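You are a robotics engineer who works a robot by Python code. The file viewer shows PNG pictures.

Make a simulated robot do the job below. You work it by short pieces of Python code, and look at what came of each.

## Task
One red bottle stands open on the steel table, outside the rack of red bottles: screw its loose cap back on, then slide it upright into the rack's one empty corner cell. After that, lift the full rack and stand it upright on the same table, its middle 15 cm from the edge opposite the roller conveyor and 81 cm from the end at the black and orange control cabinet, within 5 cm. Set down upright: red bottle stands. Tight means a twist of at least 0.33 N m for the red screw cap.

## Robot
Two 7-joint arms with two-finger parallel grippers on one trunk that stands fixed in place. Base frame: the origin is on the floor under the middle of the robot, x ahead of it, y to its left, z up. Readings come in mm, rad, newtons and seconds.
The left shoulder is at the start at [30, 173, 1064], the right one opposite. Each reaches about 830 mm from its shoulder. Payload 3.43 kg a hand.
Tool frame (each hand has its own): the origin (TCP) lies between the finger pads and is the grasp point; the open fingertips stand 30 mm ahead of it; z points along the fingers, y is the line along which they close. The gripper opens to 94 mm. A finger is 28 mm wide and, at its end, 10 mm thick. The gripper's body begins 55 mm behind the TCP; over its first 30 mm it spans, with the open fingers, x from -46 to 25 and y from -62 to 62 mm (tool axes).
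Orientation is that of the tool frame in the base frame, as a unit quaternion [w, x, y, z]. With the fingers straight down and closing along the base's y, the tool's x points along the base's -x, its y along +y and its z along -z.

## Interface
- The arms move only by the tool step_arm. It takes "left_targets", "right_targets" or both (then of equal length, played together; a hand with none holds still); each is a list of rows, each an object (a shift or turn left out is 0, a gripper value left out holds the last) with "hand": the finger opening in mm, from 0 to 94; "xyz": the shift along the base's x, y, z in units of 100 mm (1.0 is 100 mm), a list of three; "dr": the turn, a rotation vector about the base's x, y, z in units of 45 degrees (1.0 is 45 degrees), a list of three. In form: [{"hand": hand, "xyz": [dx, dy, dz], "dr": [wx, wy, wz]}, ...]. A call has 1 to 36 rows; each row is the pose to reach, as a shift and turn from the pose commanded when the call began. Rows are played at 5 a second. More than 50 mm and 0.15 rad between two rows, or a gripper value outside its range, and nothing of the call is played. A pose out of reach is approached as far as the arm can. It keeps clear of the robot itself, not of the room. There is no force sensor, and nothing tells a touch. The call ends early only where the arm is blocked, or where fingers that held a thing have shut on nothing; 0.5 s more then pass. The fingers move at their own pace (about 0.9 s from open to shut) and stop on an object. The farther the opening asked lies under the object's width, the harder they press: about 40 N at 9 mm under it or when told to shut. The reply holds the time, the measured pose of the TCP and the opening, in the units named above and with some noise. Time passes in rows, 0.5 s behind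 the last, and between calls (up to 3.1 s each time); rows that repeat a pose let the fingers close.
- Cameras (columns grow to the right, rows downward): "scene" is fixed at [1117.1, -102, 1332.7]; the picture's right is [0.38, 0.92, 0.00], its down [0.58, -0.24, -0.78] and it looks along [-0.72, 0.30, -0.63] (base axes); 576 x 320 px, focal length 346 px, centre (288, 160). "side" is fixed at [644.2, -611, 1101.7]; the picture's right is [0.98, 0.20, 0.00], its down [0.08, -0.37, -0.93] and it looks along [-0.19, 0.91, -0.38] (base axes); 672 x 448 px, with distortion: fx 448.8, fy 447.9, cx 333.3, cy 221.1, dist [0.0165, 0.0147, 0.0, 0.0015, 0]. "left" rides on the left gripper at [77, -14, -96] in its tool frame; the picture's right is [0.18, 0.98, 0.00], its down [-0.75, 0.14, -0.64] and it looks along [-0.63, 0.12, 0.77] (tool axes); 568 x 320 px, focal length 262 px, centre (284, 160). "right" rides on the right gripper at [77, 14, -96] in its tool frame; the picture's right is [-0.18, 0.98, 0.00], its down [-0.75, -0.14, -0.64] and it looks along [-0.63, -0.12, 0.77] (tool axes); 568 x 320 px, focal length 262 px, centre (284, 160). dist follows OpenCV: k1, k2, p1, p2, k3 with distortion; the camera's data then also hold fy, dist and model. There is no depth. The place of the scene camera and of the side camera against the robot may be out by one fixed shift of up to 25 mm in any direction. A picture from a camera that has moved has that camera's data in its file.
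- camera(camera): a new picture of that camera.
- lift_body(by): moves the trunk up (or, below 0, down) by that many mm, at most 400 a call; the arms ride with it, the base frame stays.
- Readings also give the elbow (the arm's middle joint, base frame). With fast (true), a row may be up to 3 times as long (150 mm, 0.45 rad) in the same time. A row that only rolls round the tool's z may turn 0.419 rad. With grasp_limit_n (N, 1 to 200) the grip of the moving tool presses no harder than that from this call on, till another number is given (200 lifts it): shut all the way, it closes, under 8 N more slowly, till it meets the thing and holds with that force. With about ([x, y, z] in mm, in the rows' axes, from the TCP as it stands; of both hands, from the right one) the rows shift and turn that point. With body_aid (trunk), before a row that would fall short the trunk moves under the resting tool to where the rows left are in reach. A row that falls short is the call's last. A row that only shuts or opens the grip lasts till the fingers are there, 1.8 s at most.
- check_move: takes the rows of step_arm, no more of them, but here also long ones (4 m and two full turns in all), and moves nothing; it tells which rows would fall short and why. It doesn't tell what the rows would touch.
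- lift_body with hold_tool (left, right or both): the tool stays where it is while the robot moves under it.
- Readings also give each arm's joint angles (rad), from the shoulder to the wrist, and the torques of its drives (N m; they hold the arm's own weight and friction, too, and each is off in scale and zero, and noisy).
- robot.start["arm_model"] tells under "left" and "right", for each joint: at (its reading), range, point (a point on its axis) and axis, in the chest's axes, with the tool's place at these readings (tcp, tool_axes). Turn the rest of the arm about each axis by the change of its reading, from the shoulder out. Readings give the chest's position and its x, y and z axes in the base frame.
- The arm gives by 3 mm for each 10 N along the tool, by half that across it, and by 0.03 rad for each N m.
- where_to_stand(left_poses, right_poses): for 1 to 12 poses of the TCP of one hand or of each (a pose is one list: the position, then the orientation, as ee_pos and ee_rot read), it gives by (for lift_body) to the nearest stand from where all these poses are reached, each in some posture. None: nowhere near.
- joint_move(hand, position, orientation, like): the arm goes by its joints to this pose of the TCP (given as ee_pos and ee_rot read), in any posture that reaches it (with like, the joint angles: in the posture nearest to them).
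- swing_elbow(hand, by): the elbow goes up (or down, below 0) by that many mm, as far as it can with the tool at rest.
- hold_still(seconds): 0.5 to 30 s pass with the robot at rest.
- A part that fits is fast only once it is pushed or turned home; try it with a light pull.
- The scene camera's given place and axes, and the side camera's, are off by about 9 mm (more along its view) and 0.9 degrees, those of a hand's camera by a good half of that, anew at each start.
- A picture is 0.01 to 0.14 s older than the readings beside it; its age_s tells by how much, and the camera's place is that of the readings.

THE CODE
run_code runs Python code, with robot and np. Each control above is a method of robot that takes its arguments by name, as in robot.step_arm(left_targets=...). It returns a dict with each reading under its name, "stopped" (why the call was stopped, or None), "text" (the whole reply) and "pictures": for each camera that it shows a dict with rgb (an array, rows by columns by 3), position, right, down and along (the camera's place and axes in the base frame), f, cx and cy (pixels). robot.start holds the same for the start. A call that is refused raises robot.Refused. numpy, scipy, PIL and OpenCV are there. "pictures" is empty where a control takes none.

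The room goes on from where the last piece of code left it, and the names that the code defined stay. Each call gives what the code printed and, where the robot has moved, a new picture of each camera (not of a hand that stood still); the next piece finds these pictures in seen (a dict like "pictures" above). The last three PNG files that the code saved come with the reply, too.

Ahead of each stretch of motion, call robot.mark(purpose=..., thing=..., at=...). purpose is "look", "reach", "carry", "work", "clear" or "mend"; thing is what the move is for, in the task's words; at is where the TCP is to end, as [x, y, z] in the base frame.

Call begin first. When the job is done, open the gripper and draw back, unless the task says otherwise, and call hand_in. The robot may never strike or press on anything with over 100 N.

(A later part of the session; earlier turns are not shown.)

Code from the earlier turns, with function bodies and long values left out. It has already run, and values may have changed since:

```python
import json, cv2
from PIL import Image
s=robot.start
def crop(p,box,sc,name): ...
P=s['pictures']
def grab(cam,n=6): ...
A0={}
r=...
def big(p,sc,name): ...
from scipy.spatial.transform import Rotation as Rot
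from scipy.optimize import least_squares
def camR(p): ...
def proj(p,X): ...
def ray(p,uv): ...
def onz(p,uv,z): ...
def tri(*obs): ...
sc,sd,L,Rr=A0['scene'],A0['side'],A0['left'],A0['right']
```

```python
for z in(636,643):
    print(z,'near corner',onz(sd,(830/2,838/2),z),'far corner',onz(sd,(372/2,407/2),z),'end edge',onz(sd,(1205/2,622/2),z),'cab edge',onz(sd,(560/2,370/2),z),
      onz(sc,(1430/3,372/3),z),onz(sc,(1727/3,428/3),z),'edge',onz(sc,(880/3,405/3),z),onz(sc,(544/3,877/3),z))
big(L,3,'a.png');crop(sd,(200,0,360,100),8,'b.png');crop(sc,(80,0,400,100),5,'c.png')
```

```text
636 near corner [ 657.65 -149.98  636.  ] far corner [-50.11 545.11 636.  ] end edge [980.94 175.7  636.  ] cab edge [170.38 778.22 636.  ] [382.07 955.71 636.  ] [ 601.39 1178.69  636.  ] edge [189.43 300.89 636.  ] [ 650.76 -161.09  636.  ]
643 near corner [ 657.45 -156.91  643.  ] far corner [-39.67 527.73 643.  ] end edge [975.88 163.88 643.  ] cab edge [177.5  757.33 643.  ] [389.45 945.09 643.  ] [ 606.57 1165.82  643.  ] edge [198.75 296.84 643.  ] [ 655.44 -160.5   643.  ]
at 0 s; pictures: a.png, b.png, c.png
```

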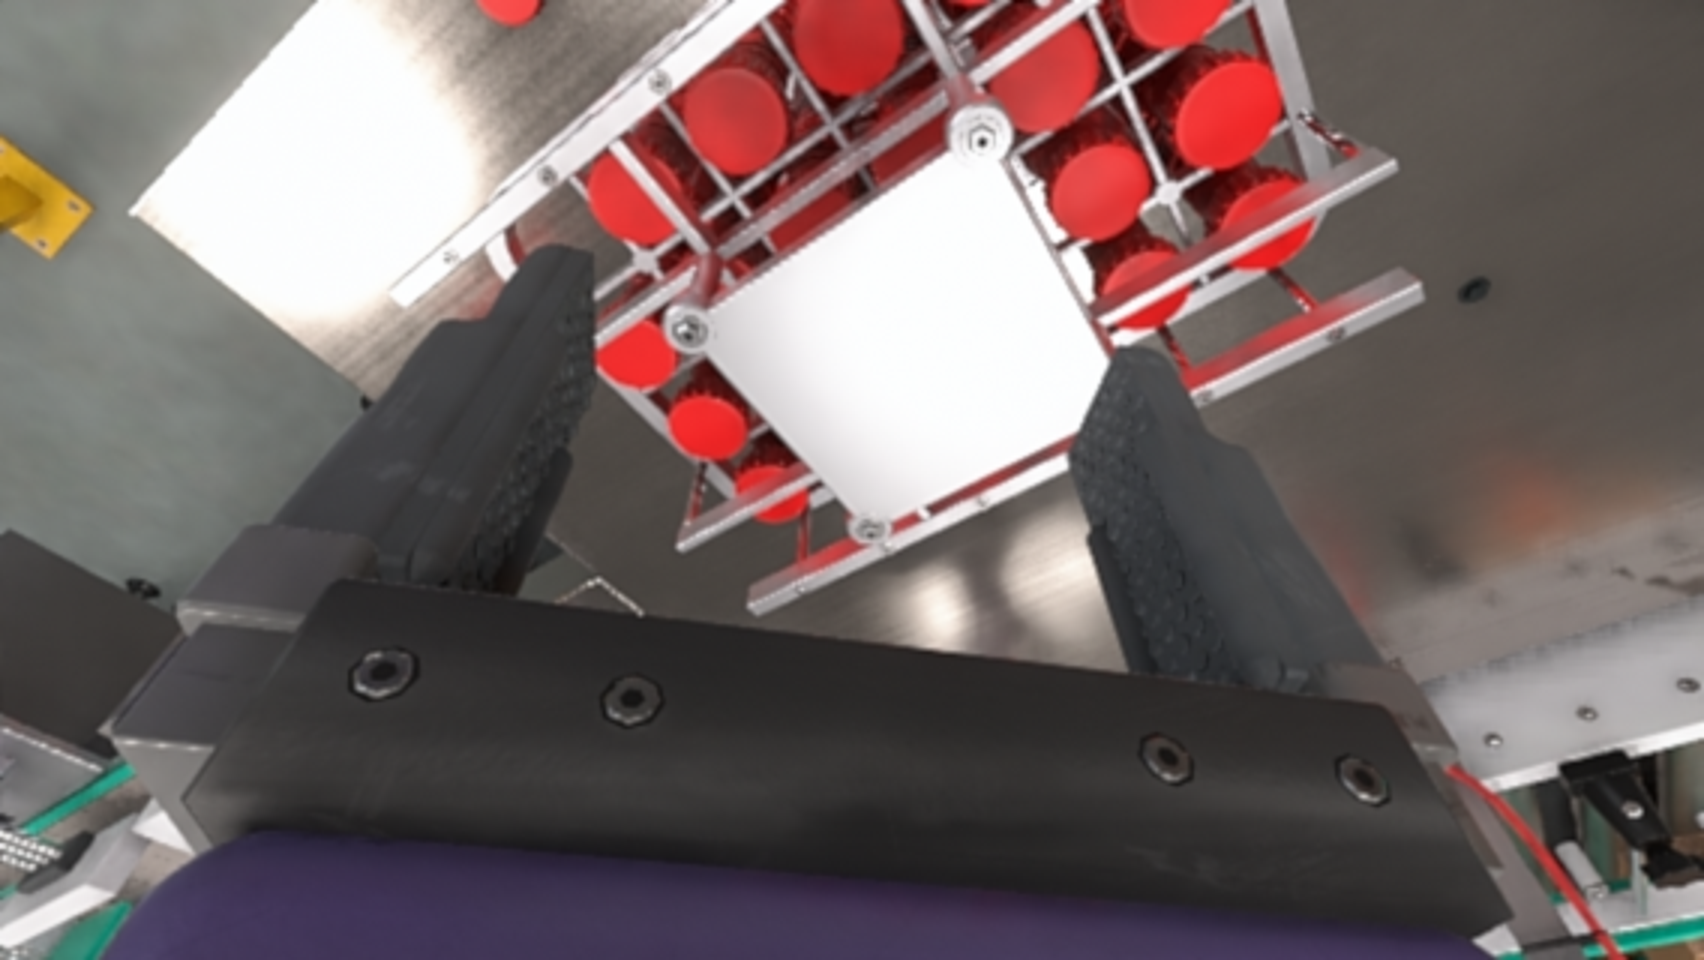

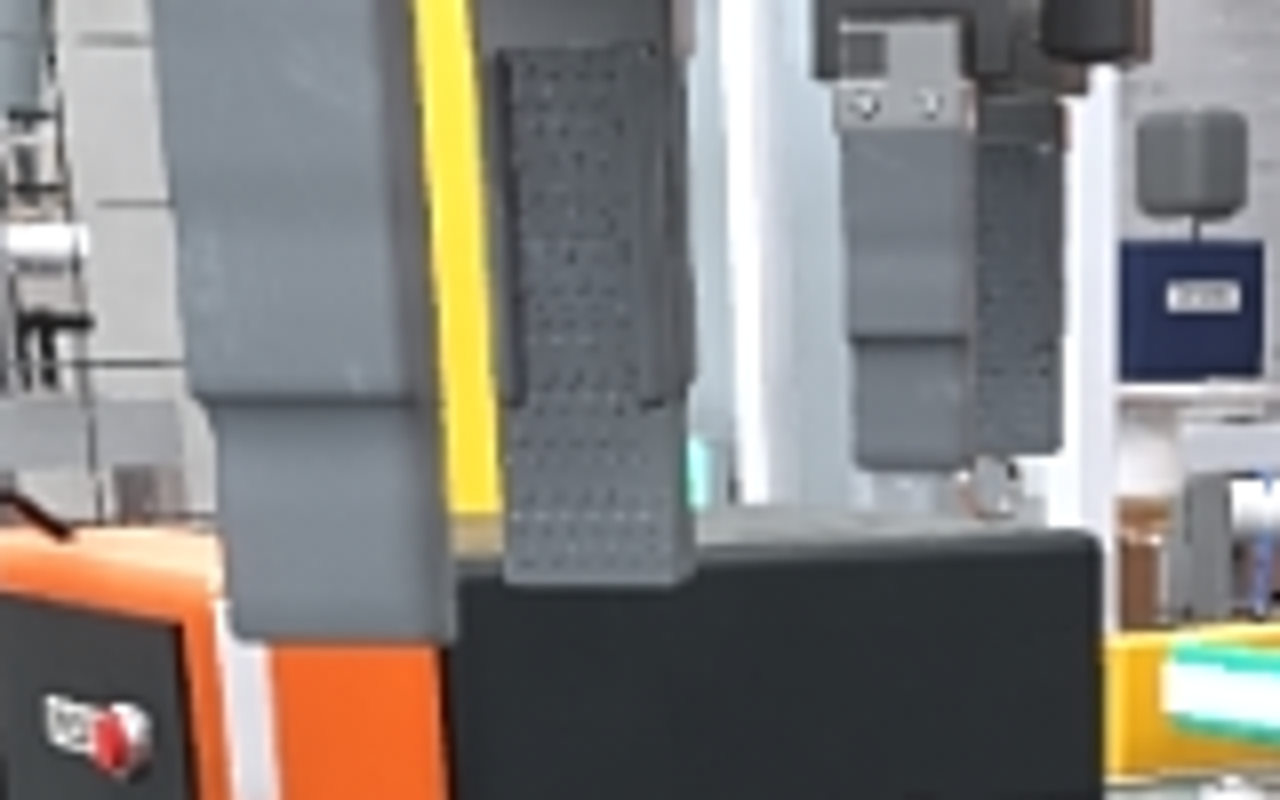

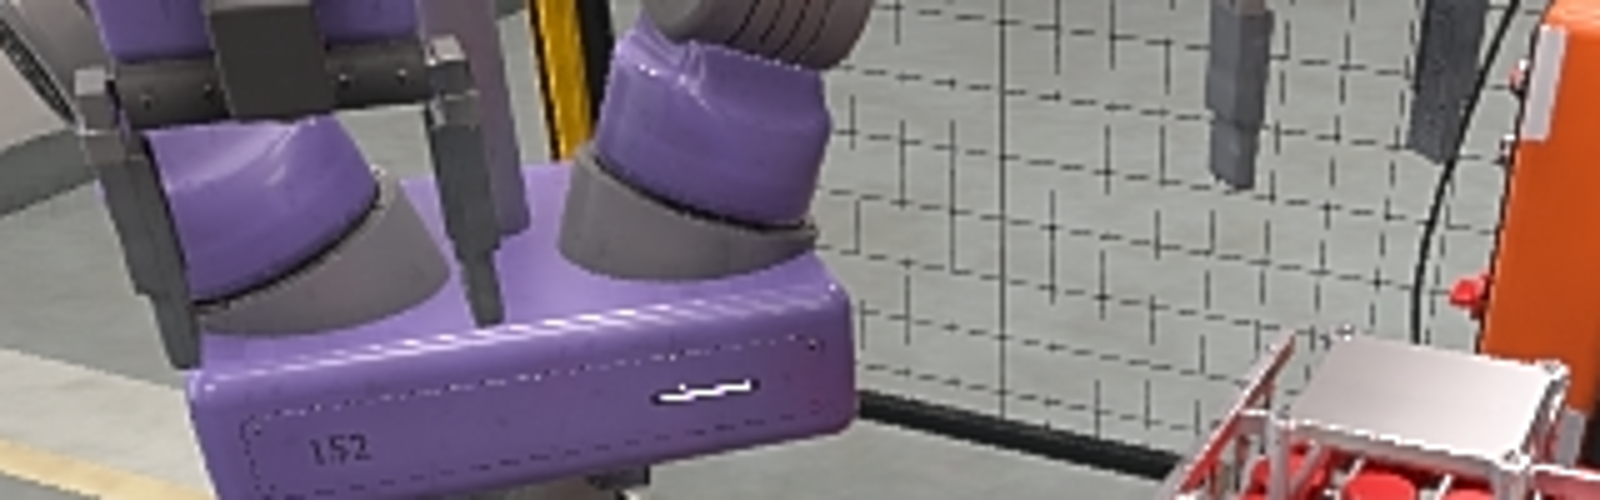

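```python
def Rq(q): return Rot.from_quat([q[1],q[2],q[3],q[0]]).as_matrix()
def qR(R): x=Rot.from_matrix(R).as_quat(); return [x[3],x[0],x[1],x[2]]
def pose(r,h): return np.array(r[h+'_ee_pos'],float),Rq(r[h+'_ee_rot'])
T0={h:pose(s,h) for h in('left','right')}
for h in('left','right'):
    t,R=T0[h]; print(h,R.T@(A0[h]['position']-t)); print(np.round(R.T@camR(A0[h]),4).T.tolist())
for c in A0: A0[c]['name']=c
MOUNT={'left':(np.array([77,-14,-96.]),camR(dict(right=[0.1834,0.983,0],down=[-0.7536,0.1405,-0.6423],along=[-0.6313,0.118,0.7665]))),
       'right':(np.array([77,14,-96.]),camR(dict(right=[-0.1834,0.983,0],down=[-0.7536,-0.1405,-0.6423],along=[-0.6313,-0.118,0.7665])))}
# parameters: name -> (init, sigma)
PAR={}
def par(n,v,sig): PAR[n]=(np.atleast_1d(np.array(v,float)),np.atleast_1d(np.array(sig,float))*np.ones(np.size(v)))
for c in('scene','side'): par(c+'_t',[0,0,0],12); par(c+'_r',[0,0,0],0.012)
for c in('left','right'): par(c+'_t',[0,0,0],3.5); par(c+'_r',[0,0,0],0.007)
par('rack',[474,363,-0.78],[50,50,.2]); par('pitch',[50,50],5); par('zcap',880,30); par('bolt',[51,51,967],[5,5,30])
par('tab',[657,-155,640,-0.777,980],[50,50,50,.2,100]); par('fing',[13,30,8],[1.5,0.7,2])
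par('btop',[723,60,871],50); par('ctop',[460,119,657],50)
def fix(p,V):
    q=dict(p); R=camR(p); n=p['name']
    q['position']=p['position']+R@V[n+'_t']; R2=R@Rot.from_rotvec(V[n+'_r']).as_matrix()
    q['right'],q['down'],q['along']=R2.T; return q
def rk(V,a,b,z,key='rack'):
    x,y,t=V[key]; return np.array([x+a*np.cos(t)-b*np.sin(t),y+a*np.sin(t)+b*np.cos(t),z])
def tb(V,u,v):
    x,y,z,t,Ln=V['tab']; a=u-Ln; return np.array([x+a*np.cos(t)-v*np.sin(t),y+a*np.sin(t)+v*np.cos(t),z])
capf=lambda a,b:(lambda V:rk(V,a/50*V['pitch'][0],b/50*V['pitch'][1],V['zcap'][0]))
boltf=lambda a,b:(lambda V:rk(V,a*V['bolt'][0],b*V['bolt'][1],V['bolt'][2]))
def fingf(T,w,sx,sy,th=0): return lambda V:T[0]+T[1]@np.array([sx*V['fing'][0],sy*(w/2+th*V['fing'][2]),V['fing'][1]])
OBS=[];LINES=[]
def ob(p,f,uv,org=(0,0),k=1,sig=0.5,tag=''): OBS.append((p,f,np.array(org)+np.array(uv)/k,sig,tag))
def ln(p,f1,f2,uv,org=(0,0),k=1,sig=0.5,tag=''): LINES.append((p,f1,f2,np.array(org)+np.array(uv)/k,sig,tag))
for ab,uv in {(125,-25):(927,572),(125,25):(1088,540),(125,75):(1240,512),(75,-75):(637,556),(25,-75):(523,515),(-25,-75):(420,478),(-75,-75):(325,443),(-125,-75):(237,412),(75,-25):(798,527),(75,25):(955,500),(75,75):(1103,475),(25,75):(980,440)}.items(): ob(sd,capf(*ab),uv,(260,90),8,tag=f'cap{ab}')
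for ab,uv in {(1,-1):(660,140),(-1,-1):(440,97),(-1,1):(748,66)}.items(): ob(sd,boltf(*ab),uv,(260,90),8,0.7,tag=f'bolt{ab}')
for ab,uv in {(125,-25):(393,665),(125,25):(568,707),(125,75):(753,750),(75,-75):(278,533),(75,-25):(443,572),(75,25):(613,612),(75,75):(790,652),(25,-25):(487,488),(25,25):(652,524),(25,75):(820,562),(-75,-25):(568,342),(-75,75):(876,405)}.items(): ob(sc,capf(*ab),uv,(285,55),8,tag=f'cap{ab}')
for ab,uv in {(1,1):(778,292),(-1,1):(843,150),(-1,-1):(515,92)}.items(): ob(sc,boltf(*ab),uv,(285,55),8,0.7,tag=f'bolt{ab}')
for ab,uv in {(75,-75):(635,197),(25,-75):(735,121),(-25,-75):(848,37),(125,25):(707,427),(125,75):(771,493),(125,-25):(637,353),(-75,25):(1100,191),(-125,25):(1228,114),(-75,75):(1145,290),(-125,75):(1266,224),(-75,-25):(1043,77)}.items(): ob(L,capf(*ab),uv,k=3,sig=.7,tag=f'cap{ab}')
for ab,uv in {(-1,-1):(981,139),(1,-1):(687,329),(1,1):(870,528)}.items(): ob(L,boltf(*ab),uv,k=3,sig=.7,tag=f'bolt{ab}')
c0=lambda V:tb(V,V['tab'][4],0); c1=lambda V:tb(V,0,0); c2=lambda V:tb(V,V['tab'][4],450); c3=lambda V:tb(V,0,900)
ob(sc,c0,(544,877),k=3,sig=.8,tag='c0');ob(sd,c0,(830,838),k=2,sig=.8,tag='c0');ob(Rr,c0,(843,298),k=3,sig=.8,tag='c0');ob(L,c0,(131,211),k=3,sig=.8,tag='c0');ob(sd,c1,(372,407),k=2,sig=.8,tag='c1')
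ln(sd,c0,c2,(1205,622),k=2);ln(sc,c0,c2,(727,958),k=3);ln(Rr,c0,c2,(1120,477),k=3);ln(L,c0,c2,(365,397),k=3)
cm=lambda V:tb(V,600,0)
ln(sc,c0,c1,(880,405),k=3);ln(Rr,c0,cm,(1063,0),k=3);ln(L,c0,cm,(320,0),k=3,sig=1)
ln(sd,c1,c3,(560,370),k=2,sig=1);ln(sc,c1,c3,(1430,372),k=3);ln(sc,c1,c3,(1727,428),k=3)
ob(sc,lambda V:V['btop'],(864,638),k=3,tag='btop');ob(sd,lambda V:V['btop'],(949,402),k=2,tag='btop')
ob(sc,lambda V:V['ctop'],(814,582),k=3,tag='ctop');ob(sd,lambda V:V['ctop'],(377,686),(270,200),8,tag='ctop')
TR,TL=T0['right'],T0['left']
ob(sd,fingf(TR,94,1,1),(503,583),(200,0),8,.8,'f');ob(sd,fingf(TR,94,-1,1),(678,586),(200,0),8,.8,'f');ob(sd,fingf(TR,94,0,-1,1),(336,641),(200,0),8,.8,'f')
ob(sd,fingf(TL,94,-1,1),(1055,455),(200,0),8,.6,'f');ob(sd,fingf(TL,94,0,-1,1),(911,469),(200,0),8,.6,'f')
for T,sy,uv in((TR,-1,(184,367)),(TR,1,(490,324)),(TL,-1,(1243,188)),(TL,1,(1438,162))): ob(sc,fingf(T,94,-1,sy,.5),uv,(80,0),5,.7,'f')
def toolpic(h):
    t,R=MOUNT[h]; return dict(name=h,position=t,right=R[:,0],down=R[:,1],along=R[:,2],f=262.5,cx=284.,cy=160.)
TP={h:toolpic(h) for h in MOUNT}; I0=(np.zeros(3),np.eye(3))
for h,pts in {'right':{(1,-1):(592,355),(-1,-1):(640,462),(1,1):(1110,268),(-1,1):(1105,390)},'left':{(1,-1):(594,252),(-1,-1):(595,380),(1,1):(1118,347),(-1,1):(1068,452)}}.items():
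    for k,uv in pts.items(): ob(TP[h],fingf(I0,94,*k),uv,k=3,sig=1.5,tag='own')
EXTRA=[]
def solve(verbose=True):
    names=list(PAR); x0=np.concatenate([PAR[n][0] for n in names]); sg=np.concatenate([PAR[n][1] for n in names])
    def unpack(x):
        V={};i=0
        for n in names: m=len(PAR[n][0]); V[n]=x[i:i+m]; i+=m
        return V
    def res(y,det=False):
        V=unpack(x0+y*sg); C={}; out=[y]; D=[]
        def cam(p):
            if id(p) not in C: C[id(p)]=fix(p,V)
            return C[id(p)]
        for p,f,uv,sig,tag in OBS:
            e=proj(cam(p),f(V))[0]-uv; out.append(e/sig); D.append((p['name'],tag,e,sig))
        for p,f1,f2,uv,sig,tag in LINES:
            q=cam(p);o,d=ray(q,uv);n=np.cross(f1(V)-o,f2(V)-o);e=np.array([n@d/np.linalg.norm(n)*q['f']]);out.append(e/sig);D.append((p['name'],'line'+tag,e,sig))
        for f in EXTRA: out.append(np.atleast_1d(f(V)))
        return D if det else np.concatenate(out)
    r=least_squares(res,np.zeros(len(x0)),loss='soft_l1',f_scale=2,diff_step=None)
    V=unpack(x0+r.x*sg); S=unpack(np.sqrt(np.diag(np.linalg.inv(r.jac.T@r.jac)))*sg)
    if verbose:
        for n in names: print(n,np.round(V[n],4).tolist(),'+-',np.round(S[n],4).tolist())
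        for d in res(r.x,True):
            if np.abs(d[2]).max()>1.8*d[3]: print(d)
        print('cost',r.cost)
    return V
V=solve()
```

```text
left [ 76.27 -13.65 -97.5 ]
[[0.1844, 0.9829, -0.0013], [-0.7535, 0.1405, -0.6423], [-0.6311, 0.1194, 0.7665]]
right [ 75.13  14.35 -95.7 ]
[[-0.1824, 0.9832, -0.0005], [-0.7535, -0.1401, -0.6423], [-0.6316, -0.1167, 0.7664]]
scene_t [1.4967, 11.6592, 11.3037] +- [4.0055, 2.7752, 2.4793]
scene_r [-0.0009, 0.0131, -0.011] +- [0.0036, 0.0046, 0.0025]
side_t [-3.2229, 12.4134, 8.9944] +- [1.6251, 1.5397, 2.8914]
side_r [0.0002, 0.0094, 0.0077] +- [0.0016, 0.002, 0.0026]
left_t [-0.3234, 1.5345, -0.8405] +- [0.6297, 0.7871, 1.0756]
left_r [0.0037, -0.0001, -0.0025] +- [0.0031, 0.0029, 0.003]
right_t [-0.1085, -0.9642, -1.8024] +- [0.8132, 0.8549, 1.3255]
right_r [-0.0014, 0.0017, -0.0003] +- [0.0037, 0.004, 0.0041]
rack [482.4971, 367.4679, -0.7879] +- [0.717, 0.6943, 0.0037]
pitch [51.983, 51.7014] +- [0.209, 0.2397]
zcap [858.7961] +- [1.0898]
bolt [51.908, 51.7708, 955.8817] +- [0.4603, 0.4652, 1.0654]
tab [657.461, -147.7504, 620.1682, -0.791, 1005.9008] +- [1.79, 1.4823, 2.2594, 0.0031, 5.9635]
fing [13.0207, 29.9699, 9.498] +- [0.3142, 0.675, 1.2373]
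btop [726.51, 70.573, 853.0472] +- [1.4862, 1.6707, 1.4316]
ctop [461.02, 134.6001, 636.4561] +- [1.5566, 2.0086, 2.2987]
('scene', 'line', array([-1.]), 0.5)
cost 24.86639747524068
at 0 s; pictures: none, as the robot has not moved
```

```python
F={c:fix(A0[c],V) for c in A0}
def torack(X):
    x,y,t=V['rack']; d=np.array(X)[:2]-[x,y]; return np.array([d@[np.cos(t),np.sin(t)],d@[-np.sin(t),np.cos(t)],X[2]])
S8=lambda uv:(F['side'],np.array([260,90])+np.array(uv)/8)
C8=lambda uv:(F['scene'],np.array([285,55])+np.array(uv)/8)
L3=lambda uv:(F['left'],np.array(uv)/3)
for n,o in {'outer near +a top':[S8((734,459)),C8((97,518)),L3((397,301))],'outer near bottom':[S8((734,518)),C8((95,560))],
  'inner near top':[S8((925,428)),C8((283,566))],'inner far top':[S8((1265,375)),C8((662,652)),L3((681,549))],
  'outer far top':[S8((1418,352)),C8((878,705)),L3((752,611))],'outer far -a':[C8((1027,193)),L3((1422,292))],'outer near -a':[S8((90,256)),C8((425,98))],
  'post top':[S8((768,650)),L3((645,260))]}.items():
    X,e=tri(*o);print(n,torack(X),e)
def plane_view(p,O,e1,e2,r1,r2,k,name=None,step=10):
    a=np.arange(r1[0],r1[1],1/k)+.5/k; b=np.arange(r2[1],r2[0],-1/k)-.5/k
    A,B=np.meshgrid(a,b); X=np.array(O)+A.reshape(-1,1)*e1+B.reshape(-1,1)*e2
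    uv=(proj(p,X)-.5).astype(np.float32).reshape(*A.shape,2)
    im=cv2.remap(p['rgb'],uv[...,0],uv[...,1],cv2.INTER_CUBIC); ov=im.copy()
    for x in range(int(np.ceil(r1[0]/step)*step),int(r1[1]),step):
        c=int((x-r1[0])*k); cv2.line(ov,(c,0),(c,im.shape[0]),(0,255,255),1); cv2.putText(im,str(x),(c+2,12),0,.4,(0,0,255),1);cv2.putText(ov,str(x),(c+2,12),0,.4,(0,0,255),1)
    for y in range(int(np.ceil(r2[0]/step)*step),int(r2[1]),step):
        c=int((r2[1]-y)*k); cv2.line(ov,(0,c),(im.shape[1],c),(0,255,255),1); cv2.putText(im,str(y),(2,c-2),0,.4,(0,0,255),1);cv2.putText(ov,str(y),(2,c-2),0,.4,(0,0,255),1)
    im=(im*.7+ov*.3).astype(np.uint8)
    if name: Image.fromarray(im).save(name)
    return im
EZ=np.array([0,0,1.]); t=V['rack'][2]; EA=np.array([np.cos(t),np.sin(t),0]); EB=np.array([-np.sin(t),np.cos(t),0])
def facing(p,X):
    d=np.array(X)-p['position']; d[2]=0; d/=np.linalg.norm(d); return np.cross(d,EZ)
O=V['btop']*[1,1,0]
i1=plane_view(F['side'],O,facing(F['side'],O),EZ,(-40,40),(600,870),5); i2=plane_view(F['scene'],O,facing(F['scene'],O),EZ,(-40,40),(600,870),5)
O=V['ctop']*[1,1,0]; i3=plane_view(F['side'],O,facing(F['side'],O),EZ,(-40,40),(600,870),5)
Image.fromarray(np.hstack([i1,i2,i3])).save('a.png')
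plane_view(F['side'],rk(V,160,0,0),EB,EZ,(-140,130),(780,980),5,'b.png')
plane_view(F['scene'],rk(V,0,0,840),EB,-EA,(-140,130),(-190,0),5,'c.png');
```

```text
outer near +a top [ 160.79 -107.29  903.96] [0.72 0.28 0.74]
outer near bottom [ 160.53 -107.58  890.04] [0.12 0.12]
inner near top [160.59 -52.94 903.17] [0.38 0.38]
inner far top [161.68  52.26 903.99] [0.6  0.76 0.55]
outer far top [161.13 107.28 903.4 ] [1.1  0.22 1.01]
outer far -a [-160.39  106.81  904.84] [0.5 0.5]
outer near -a [-162.39 -105.87  900.62] [1.88 1.88]
post top [103.08 -52.77 837.3 ] [1.52 1.52]
at 0 s; pictures: a.png, b.png, c.png
```

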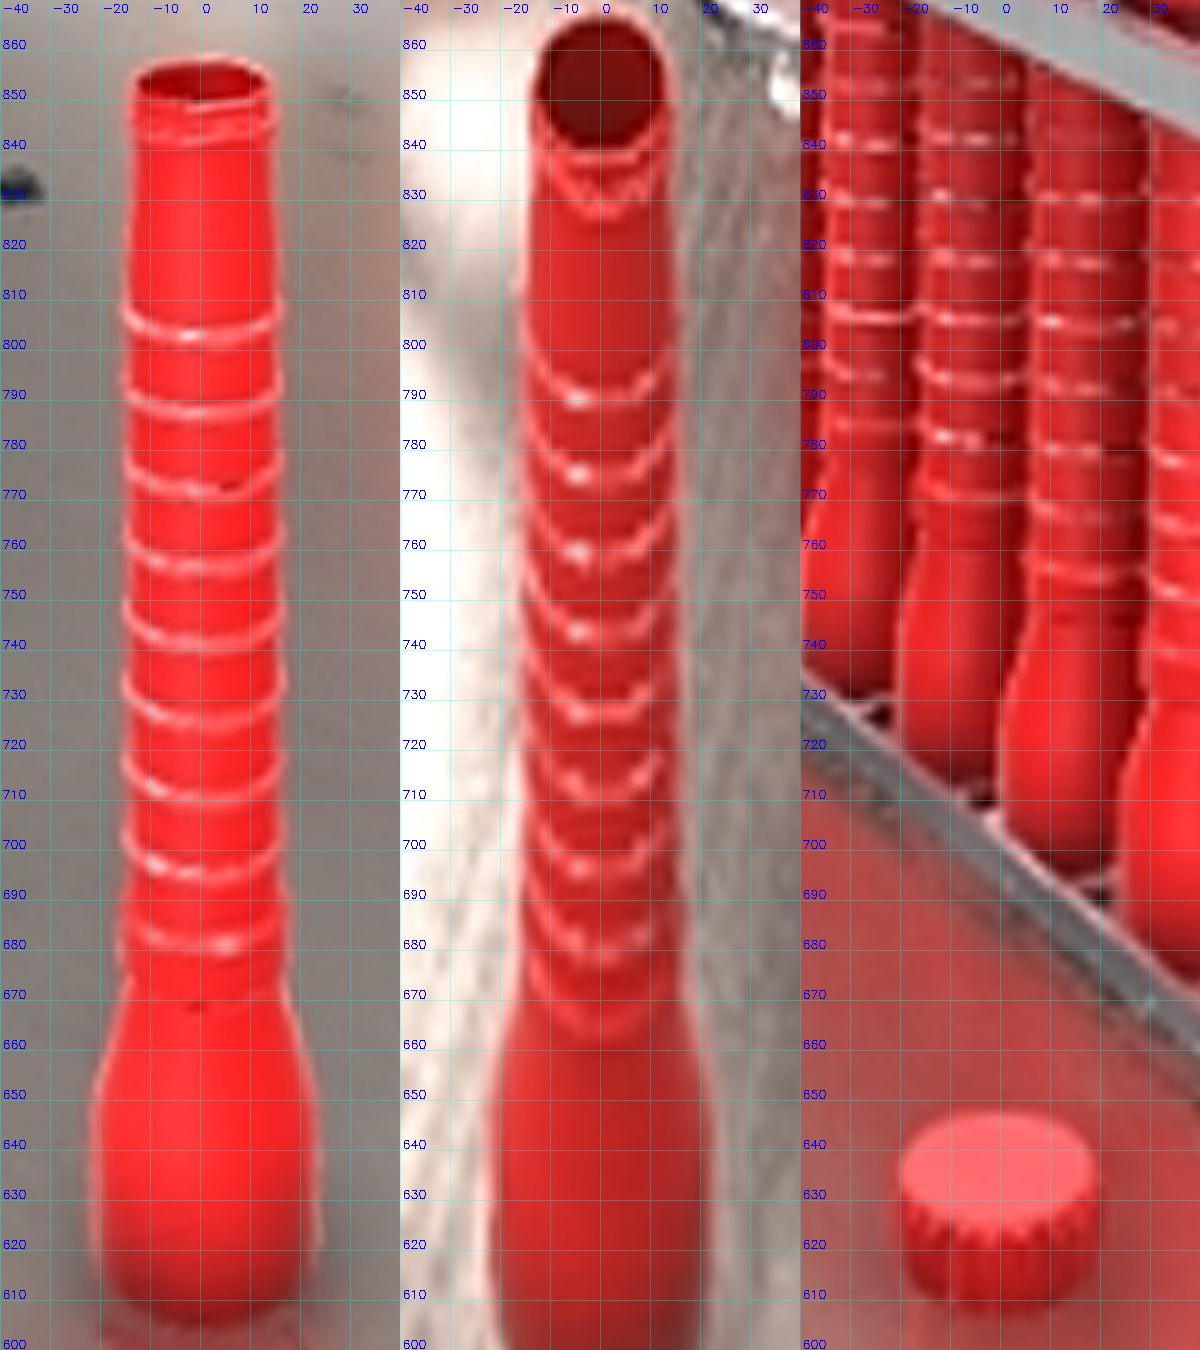

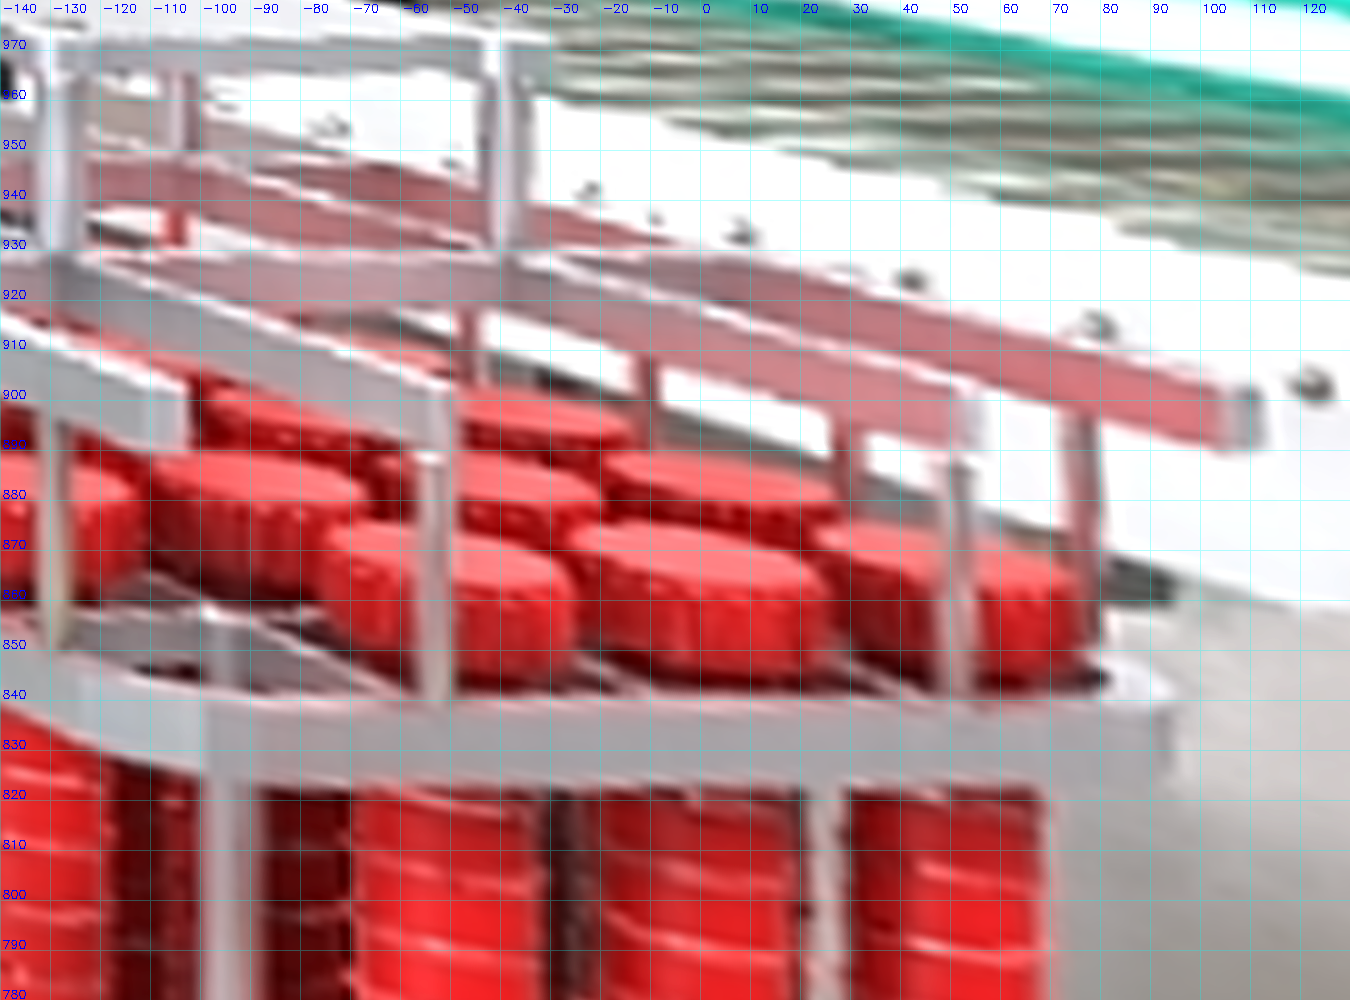

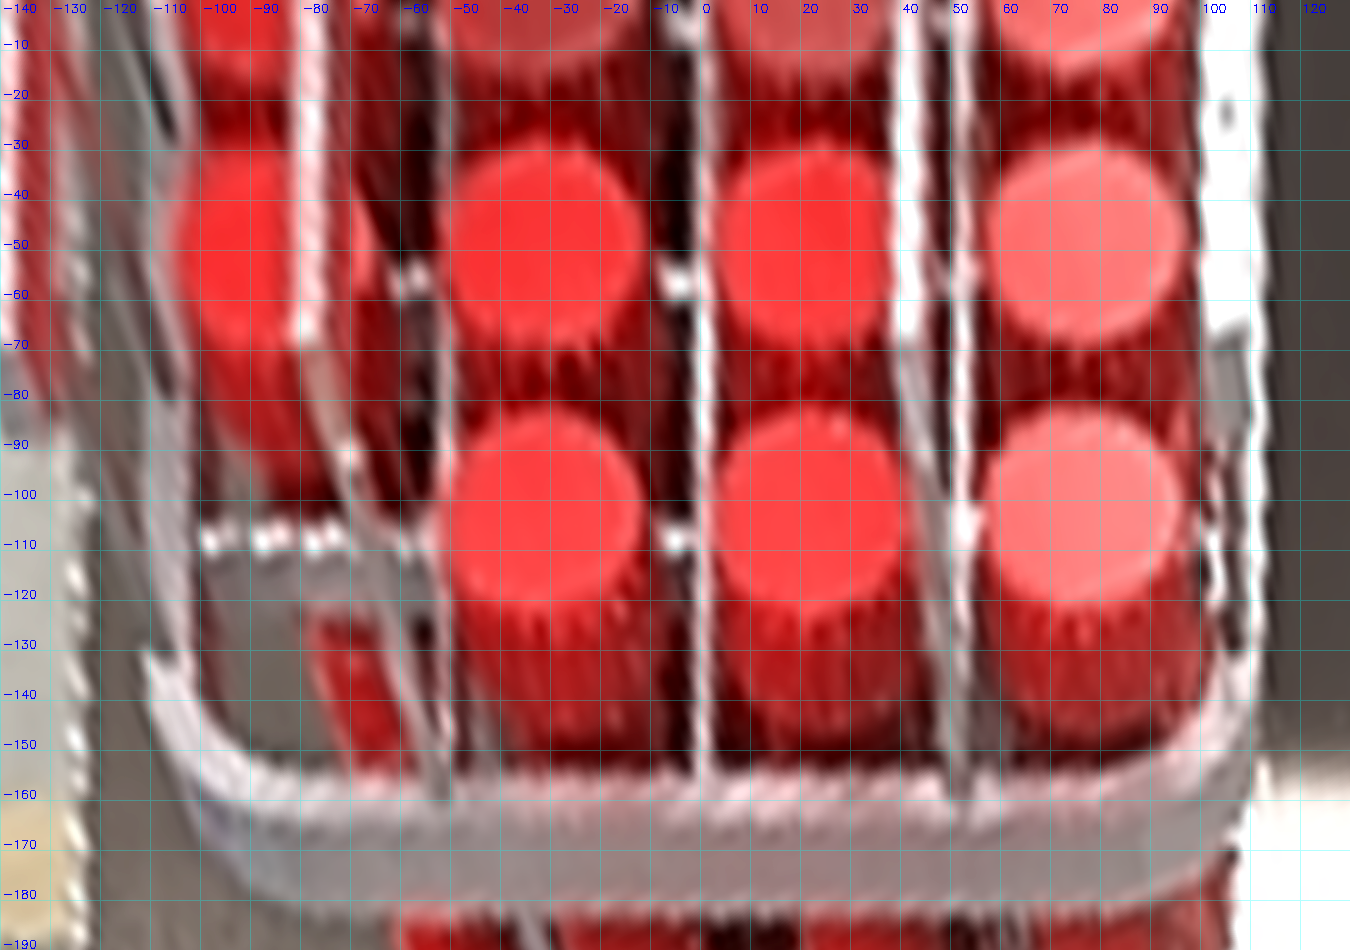

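```python
for i in range(4):
    r=robot.camera(camera='left'); print(r['pictures']['left']['position'],np.round(r['pictures']['left']['along'],4).tolist())
print(r.keys())
AM=s['arm_model']
def fk(h,q,chest=(0,0,1064.5)):
    m=AM[h]; R=np.eye(3); t=np.zeros(3); pts=[];axs=[]
    for i in range(7):
        p=np.array(m['point'][i]); a=np.array(m['axis'][i]); a=a/np.linalg.norm(a)
        pts.append(R@p+t+chest); axs.append(R@a)
        Ri=Rot.from_rotvec(a*(q[i]-m['at'][i])).as_matrix(); t=t+R@(p-Ri@p); R=R@Ri
    return R@np.array(m['tcp'])+t+chest,R@np.array(m['tool_axes']).T,np.array(pts),np.array(axs)
RD=np.diag([-1.,1,-1])
Rz=lambda d:Rot.from_euler('z',d,degrees=True).as_matrix()
Ry=lambda d:Rot.from_euler('y',d,degrees=True).as_matrix()
down=lambda yaw:Rz(yaw)@RD
sidegrip=lambda psi,th:Rz(psi)@Ry(-(90-th))@RD
CMD={'left':(np.array([427.6,336.1,1078.6]),RD.copy()),'right':(np.array([458.0,-102.4,1076.4]),RD.copy())}
GR={'left':94.,'right':94.}
def rows_of(h,poses,base=None):
    p0,R0=base or CMD[h]; out=[]
    for P_ in poses:
        p,R=P_[:2]; d={'xyz':((np.array(p)-p0)/100).tolist(),'dr':(Rot.from_matrix(R@R0.T).as_rotvec()/(np.pi/4)).tolist()}
        if len(P_)>2 and P_[2] is not None: d['hand']=float(P_[2])
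        out.append(d)
    return out
from scipy.interpolate import PchipInterpolator
def path(h,wps,n=None,vmax=40,wmax=0.13,base=None):
    """wps: (pos,R,grip); smooth path through them with eased timing"""
    p0,R0=base or CMD[h]; Ps=[p0]+[np.array(w[0],float) for w in wps]; Rs=[R0]+[w[1] for w in wps]
    g=[GR[h]]
    for w in wps: g.append(w[2] if len(w)>2 and w[2] is not None else g[-1])
    rv=[Rot.from_matrix(Rs[i+1]@Rs[i].T).as_rotvec() for i in range(len(wps))]
    d=[max(np.linalg.norm(Ps[i+1]-Ps[i])/vmax,np.linalg.norm(rv[i])/wmax,.05) for i in range(len(wps))]
    S=np.concatenate([[0],np.cumsum(d)]); f=PchipInterpolator(S,np.array(Ps))
    if n is None: n=int(np.ceil(S[-1]))+2
    w=np.minimum(1,np.minimum(np.arange(1,n+1),np.arange(n,0,-1))/3); ss=np.cumsum(w)/w.sum()*S[-1]
    out=[]
    for x in ss:
        i=min(np.searchsorted(S,x,side='right')-1,len(wps)-1); u=(x-S[i])/d[i]
        out.append((f(x),Rot.from_rotvec(rv[i]*u).as_matrix()@Rs[i],g[i+1] if g[i+1]!=GR[h] or g[i]!=g[i+1] else None))
    return out
LOG=[]
def show(r):
    print('t',r['time'],'stopped',r['stopped'],'chest',r['chest position'])
    for h in('left','right'):
        t,R=pose(r,h); print(h,t,'err',t-CMD[h][0],'rot err',np.round(Rot.from_matrix(R@CMD[h][1].T).as_rotvec(),4).tolist(),'w',r[h+'_width'],'\n   q',r[h+'_joint angles'],'tau',r[h+'_joint torques'],'elbow',r[h+'_elbow'])
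def go(left=None,right=None,check=False,quiet=False,**kw):
    a={}
    for h,ps in(('left',left),('right',right)):
        if ps is not None: a[h+'_targets']=rows_of(h,ps)
    if check:
        r=robot.check_move(**a); print(r['text']); return r
    r=robot.step_arm(**a,**kw); LOG.append(r)
    for h,ps in(('left',left),('right',right)):
        if ps is not None:
            CMD[h]=(np.array(ps[-1][0],float),ps[-1][1])
            for P_ in ps:
                if len(P_)>2 and P_[2] is not None: GR[h]=P_[2]
    if r['stopped']: print(r['text'])
    if not quiet: show(r)
    return r
B=np.array([726.5,70.6,760]); RG=sidegrip(30,15); CAP=V['ctop'].copy(); W=np.array([590,70.])
pr=path('right',[(B-RG[:,2]*170+[0,0,60],sidegrip(27,25),70),(B-RG[:,2]*75,RG,70)])
pl=path('left',[((450,190,1040),down(30),60),((461,135,870),down(45),60)],n=len(pr))
print(len(pr)); go(pl,pr,check=True)
go(right=pr+[(B,RG),(B+[0,0,15],RG),((590,70,760),sidegrip(45,15))],check=True)
CELL=rk(V,130,-78,0)
go(left=pl+[((461,135,653),down(45)),((480,110,900),down(45)),((590,70,900),down(135)),((590,70,875),down(0)),((590,70,875),down(-170))],check=True)
go(left=pl+[((590,70,875),down(45)),((590,70,1170),down(45)),(CELL+[0,0,1170],down(45)),(CELL+[0,0,880],down(45))],check=True);
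```

```text
[ 351.6  322.4 1175.6] [0.6313, 0.1181, -0.7665]
[ 351.6  322.4 1175.6] [0.6313, 0.1181, -0.7665]
[ 351.6  322.4 1175.6] [0.6313, 0.1181, -0.7665]
[ 351.6  322.4 1175.6] [0.6313, 0.1181, -0.7665]
dict_keys(['stopped', 'text', 'taken', 'pictures'])
15
every row is in reach
every row is in reach
every row is in reach
left hand would fall short: row 17, 18 (row 17: the arm is stretched; short by 55.0 mm and 0.0 rad; another posture of the arm reaches the last pose; with body_aid the robot looks for a place from which the rows are in reach)
at 0 s; pictures: scene, side
```

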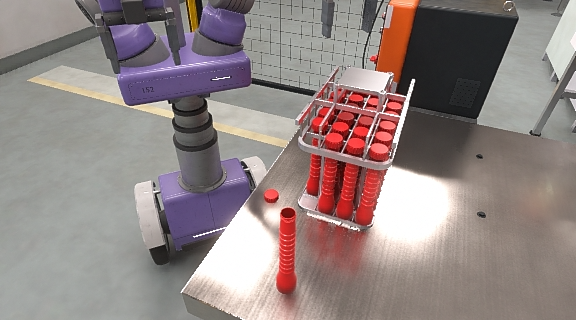

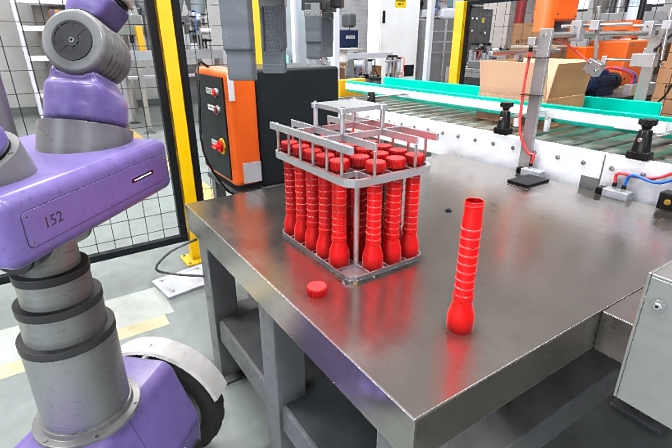

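```python
robot.mark(purpose='reach',thing='red bottle (right hand) and its loose cap (left hand)',at=B.tolist())
r=go(pl,pr)
def snap(r,cams=('scene','side','left','right'),n=6):
    S={}
    for c in cams:
        p,_=grab(c,n); p['name']=c; S[c]=p
    S['T']={}
    for h in('left','right'):
        t,R=pose(r,h); ts=[t];Rs=[R]
        if h in S:
            R2=camR(S[h])@MOUNT[h][1].T; ts.append(S[h]['position']-R2@MOUNT[h][0]); Rs.append(R2)
        tf,Rf,_,_=fk(h,r[h+'_joint angles'],np.array(r['chest position']))
        print(h,'read',ts,'fk',tf,'rots',[np.round(Rot.from_matrix(x@CMD[h][1].T).as_rotvec(),4).tolist() for x in Rs+[Rf]])
        t=np.mean(ts,0); R=Rot.from_matrix(Rs).mean().as_matrix(); S['T'][h]=(t,R)
        if h in S:
            S[h]['position']=t+R@MOUNT[h][0]; S[h]['right'],S[h]['down'],S[h]['along']=(R@MOUNT[h][1]).T
    S['r']=r
    return S
A1=snap(r)
big(A1['side'],2,'a.png');big(A1['scene'],3,'b.png');big(A1['left'],3,'c.png')
```

```text
t 3.5 stopped None chest [-0.3, -0.3, 1064.9]
left [461.4 136.  870.8] err [0.4 1.  0.8] rot err [0.0037, 0.0015, -0.0032] w 59.8 
   q [-0.166, 0.707, -0.094, 1.838, -0.464, 0.689, 1.251] tau [-5.87, -13.91, 2.03, -3.45, -0.01, 0.03, -0.07] elbow [261.8, 216.8, 1287.7]
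right [664.7  35.9 779.2] err [ 0.94  1.52 -0.21] rot err [0.0025, 0.0045, -0.0034] w 70.0 
   q [-0.487, 1.583, -0.661, 1.344, -0.229, -0.981, 0.443] tau [-6.2, -20.84, -2.96, -3.23, 0.39, -0.85, 0.12] elbow [325.6, -39.5, 1077.8]
left read [array([461.4, 136. , 870.8]), array([460.87, 135.32, 870.92])] fk [460.36 134.05 870.81] rots [[0.0037, 0.0015, -0.0032], [0.0005, 0.0003, 0.0007], [0.0012, 0.0021, -0.002]]
right read [array([664.7,  35.9, 779.2]), array([664.73,  35.54, 779.18])] fk [664.41  35.64 779.41] rots [[0.0025, 0.0045, -0.0034], [0.0042, 0.0052, -0.0024], [0.0016, 0.0048, -0.0034]]
at 4 s; pictures: scene, right, left, side, a.png, b.png, c.png
```

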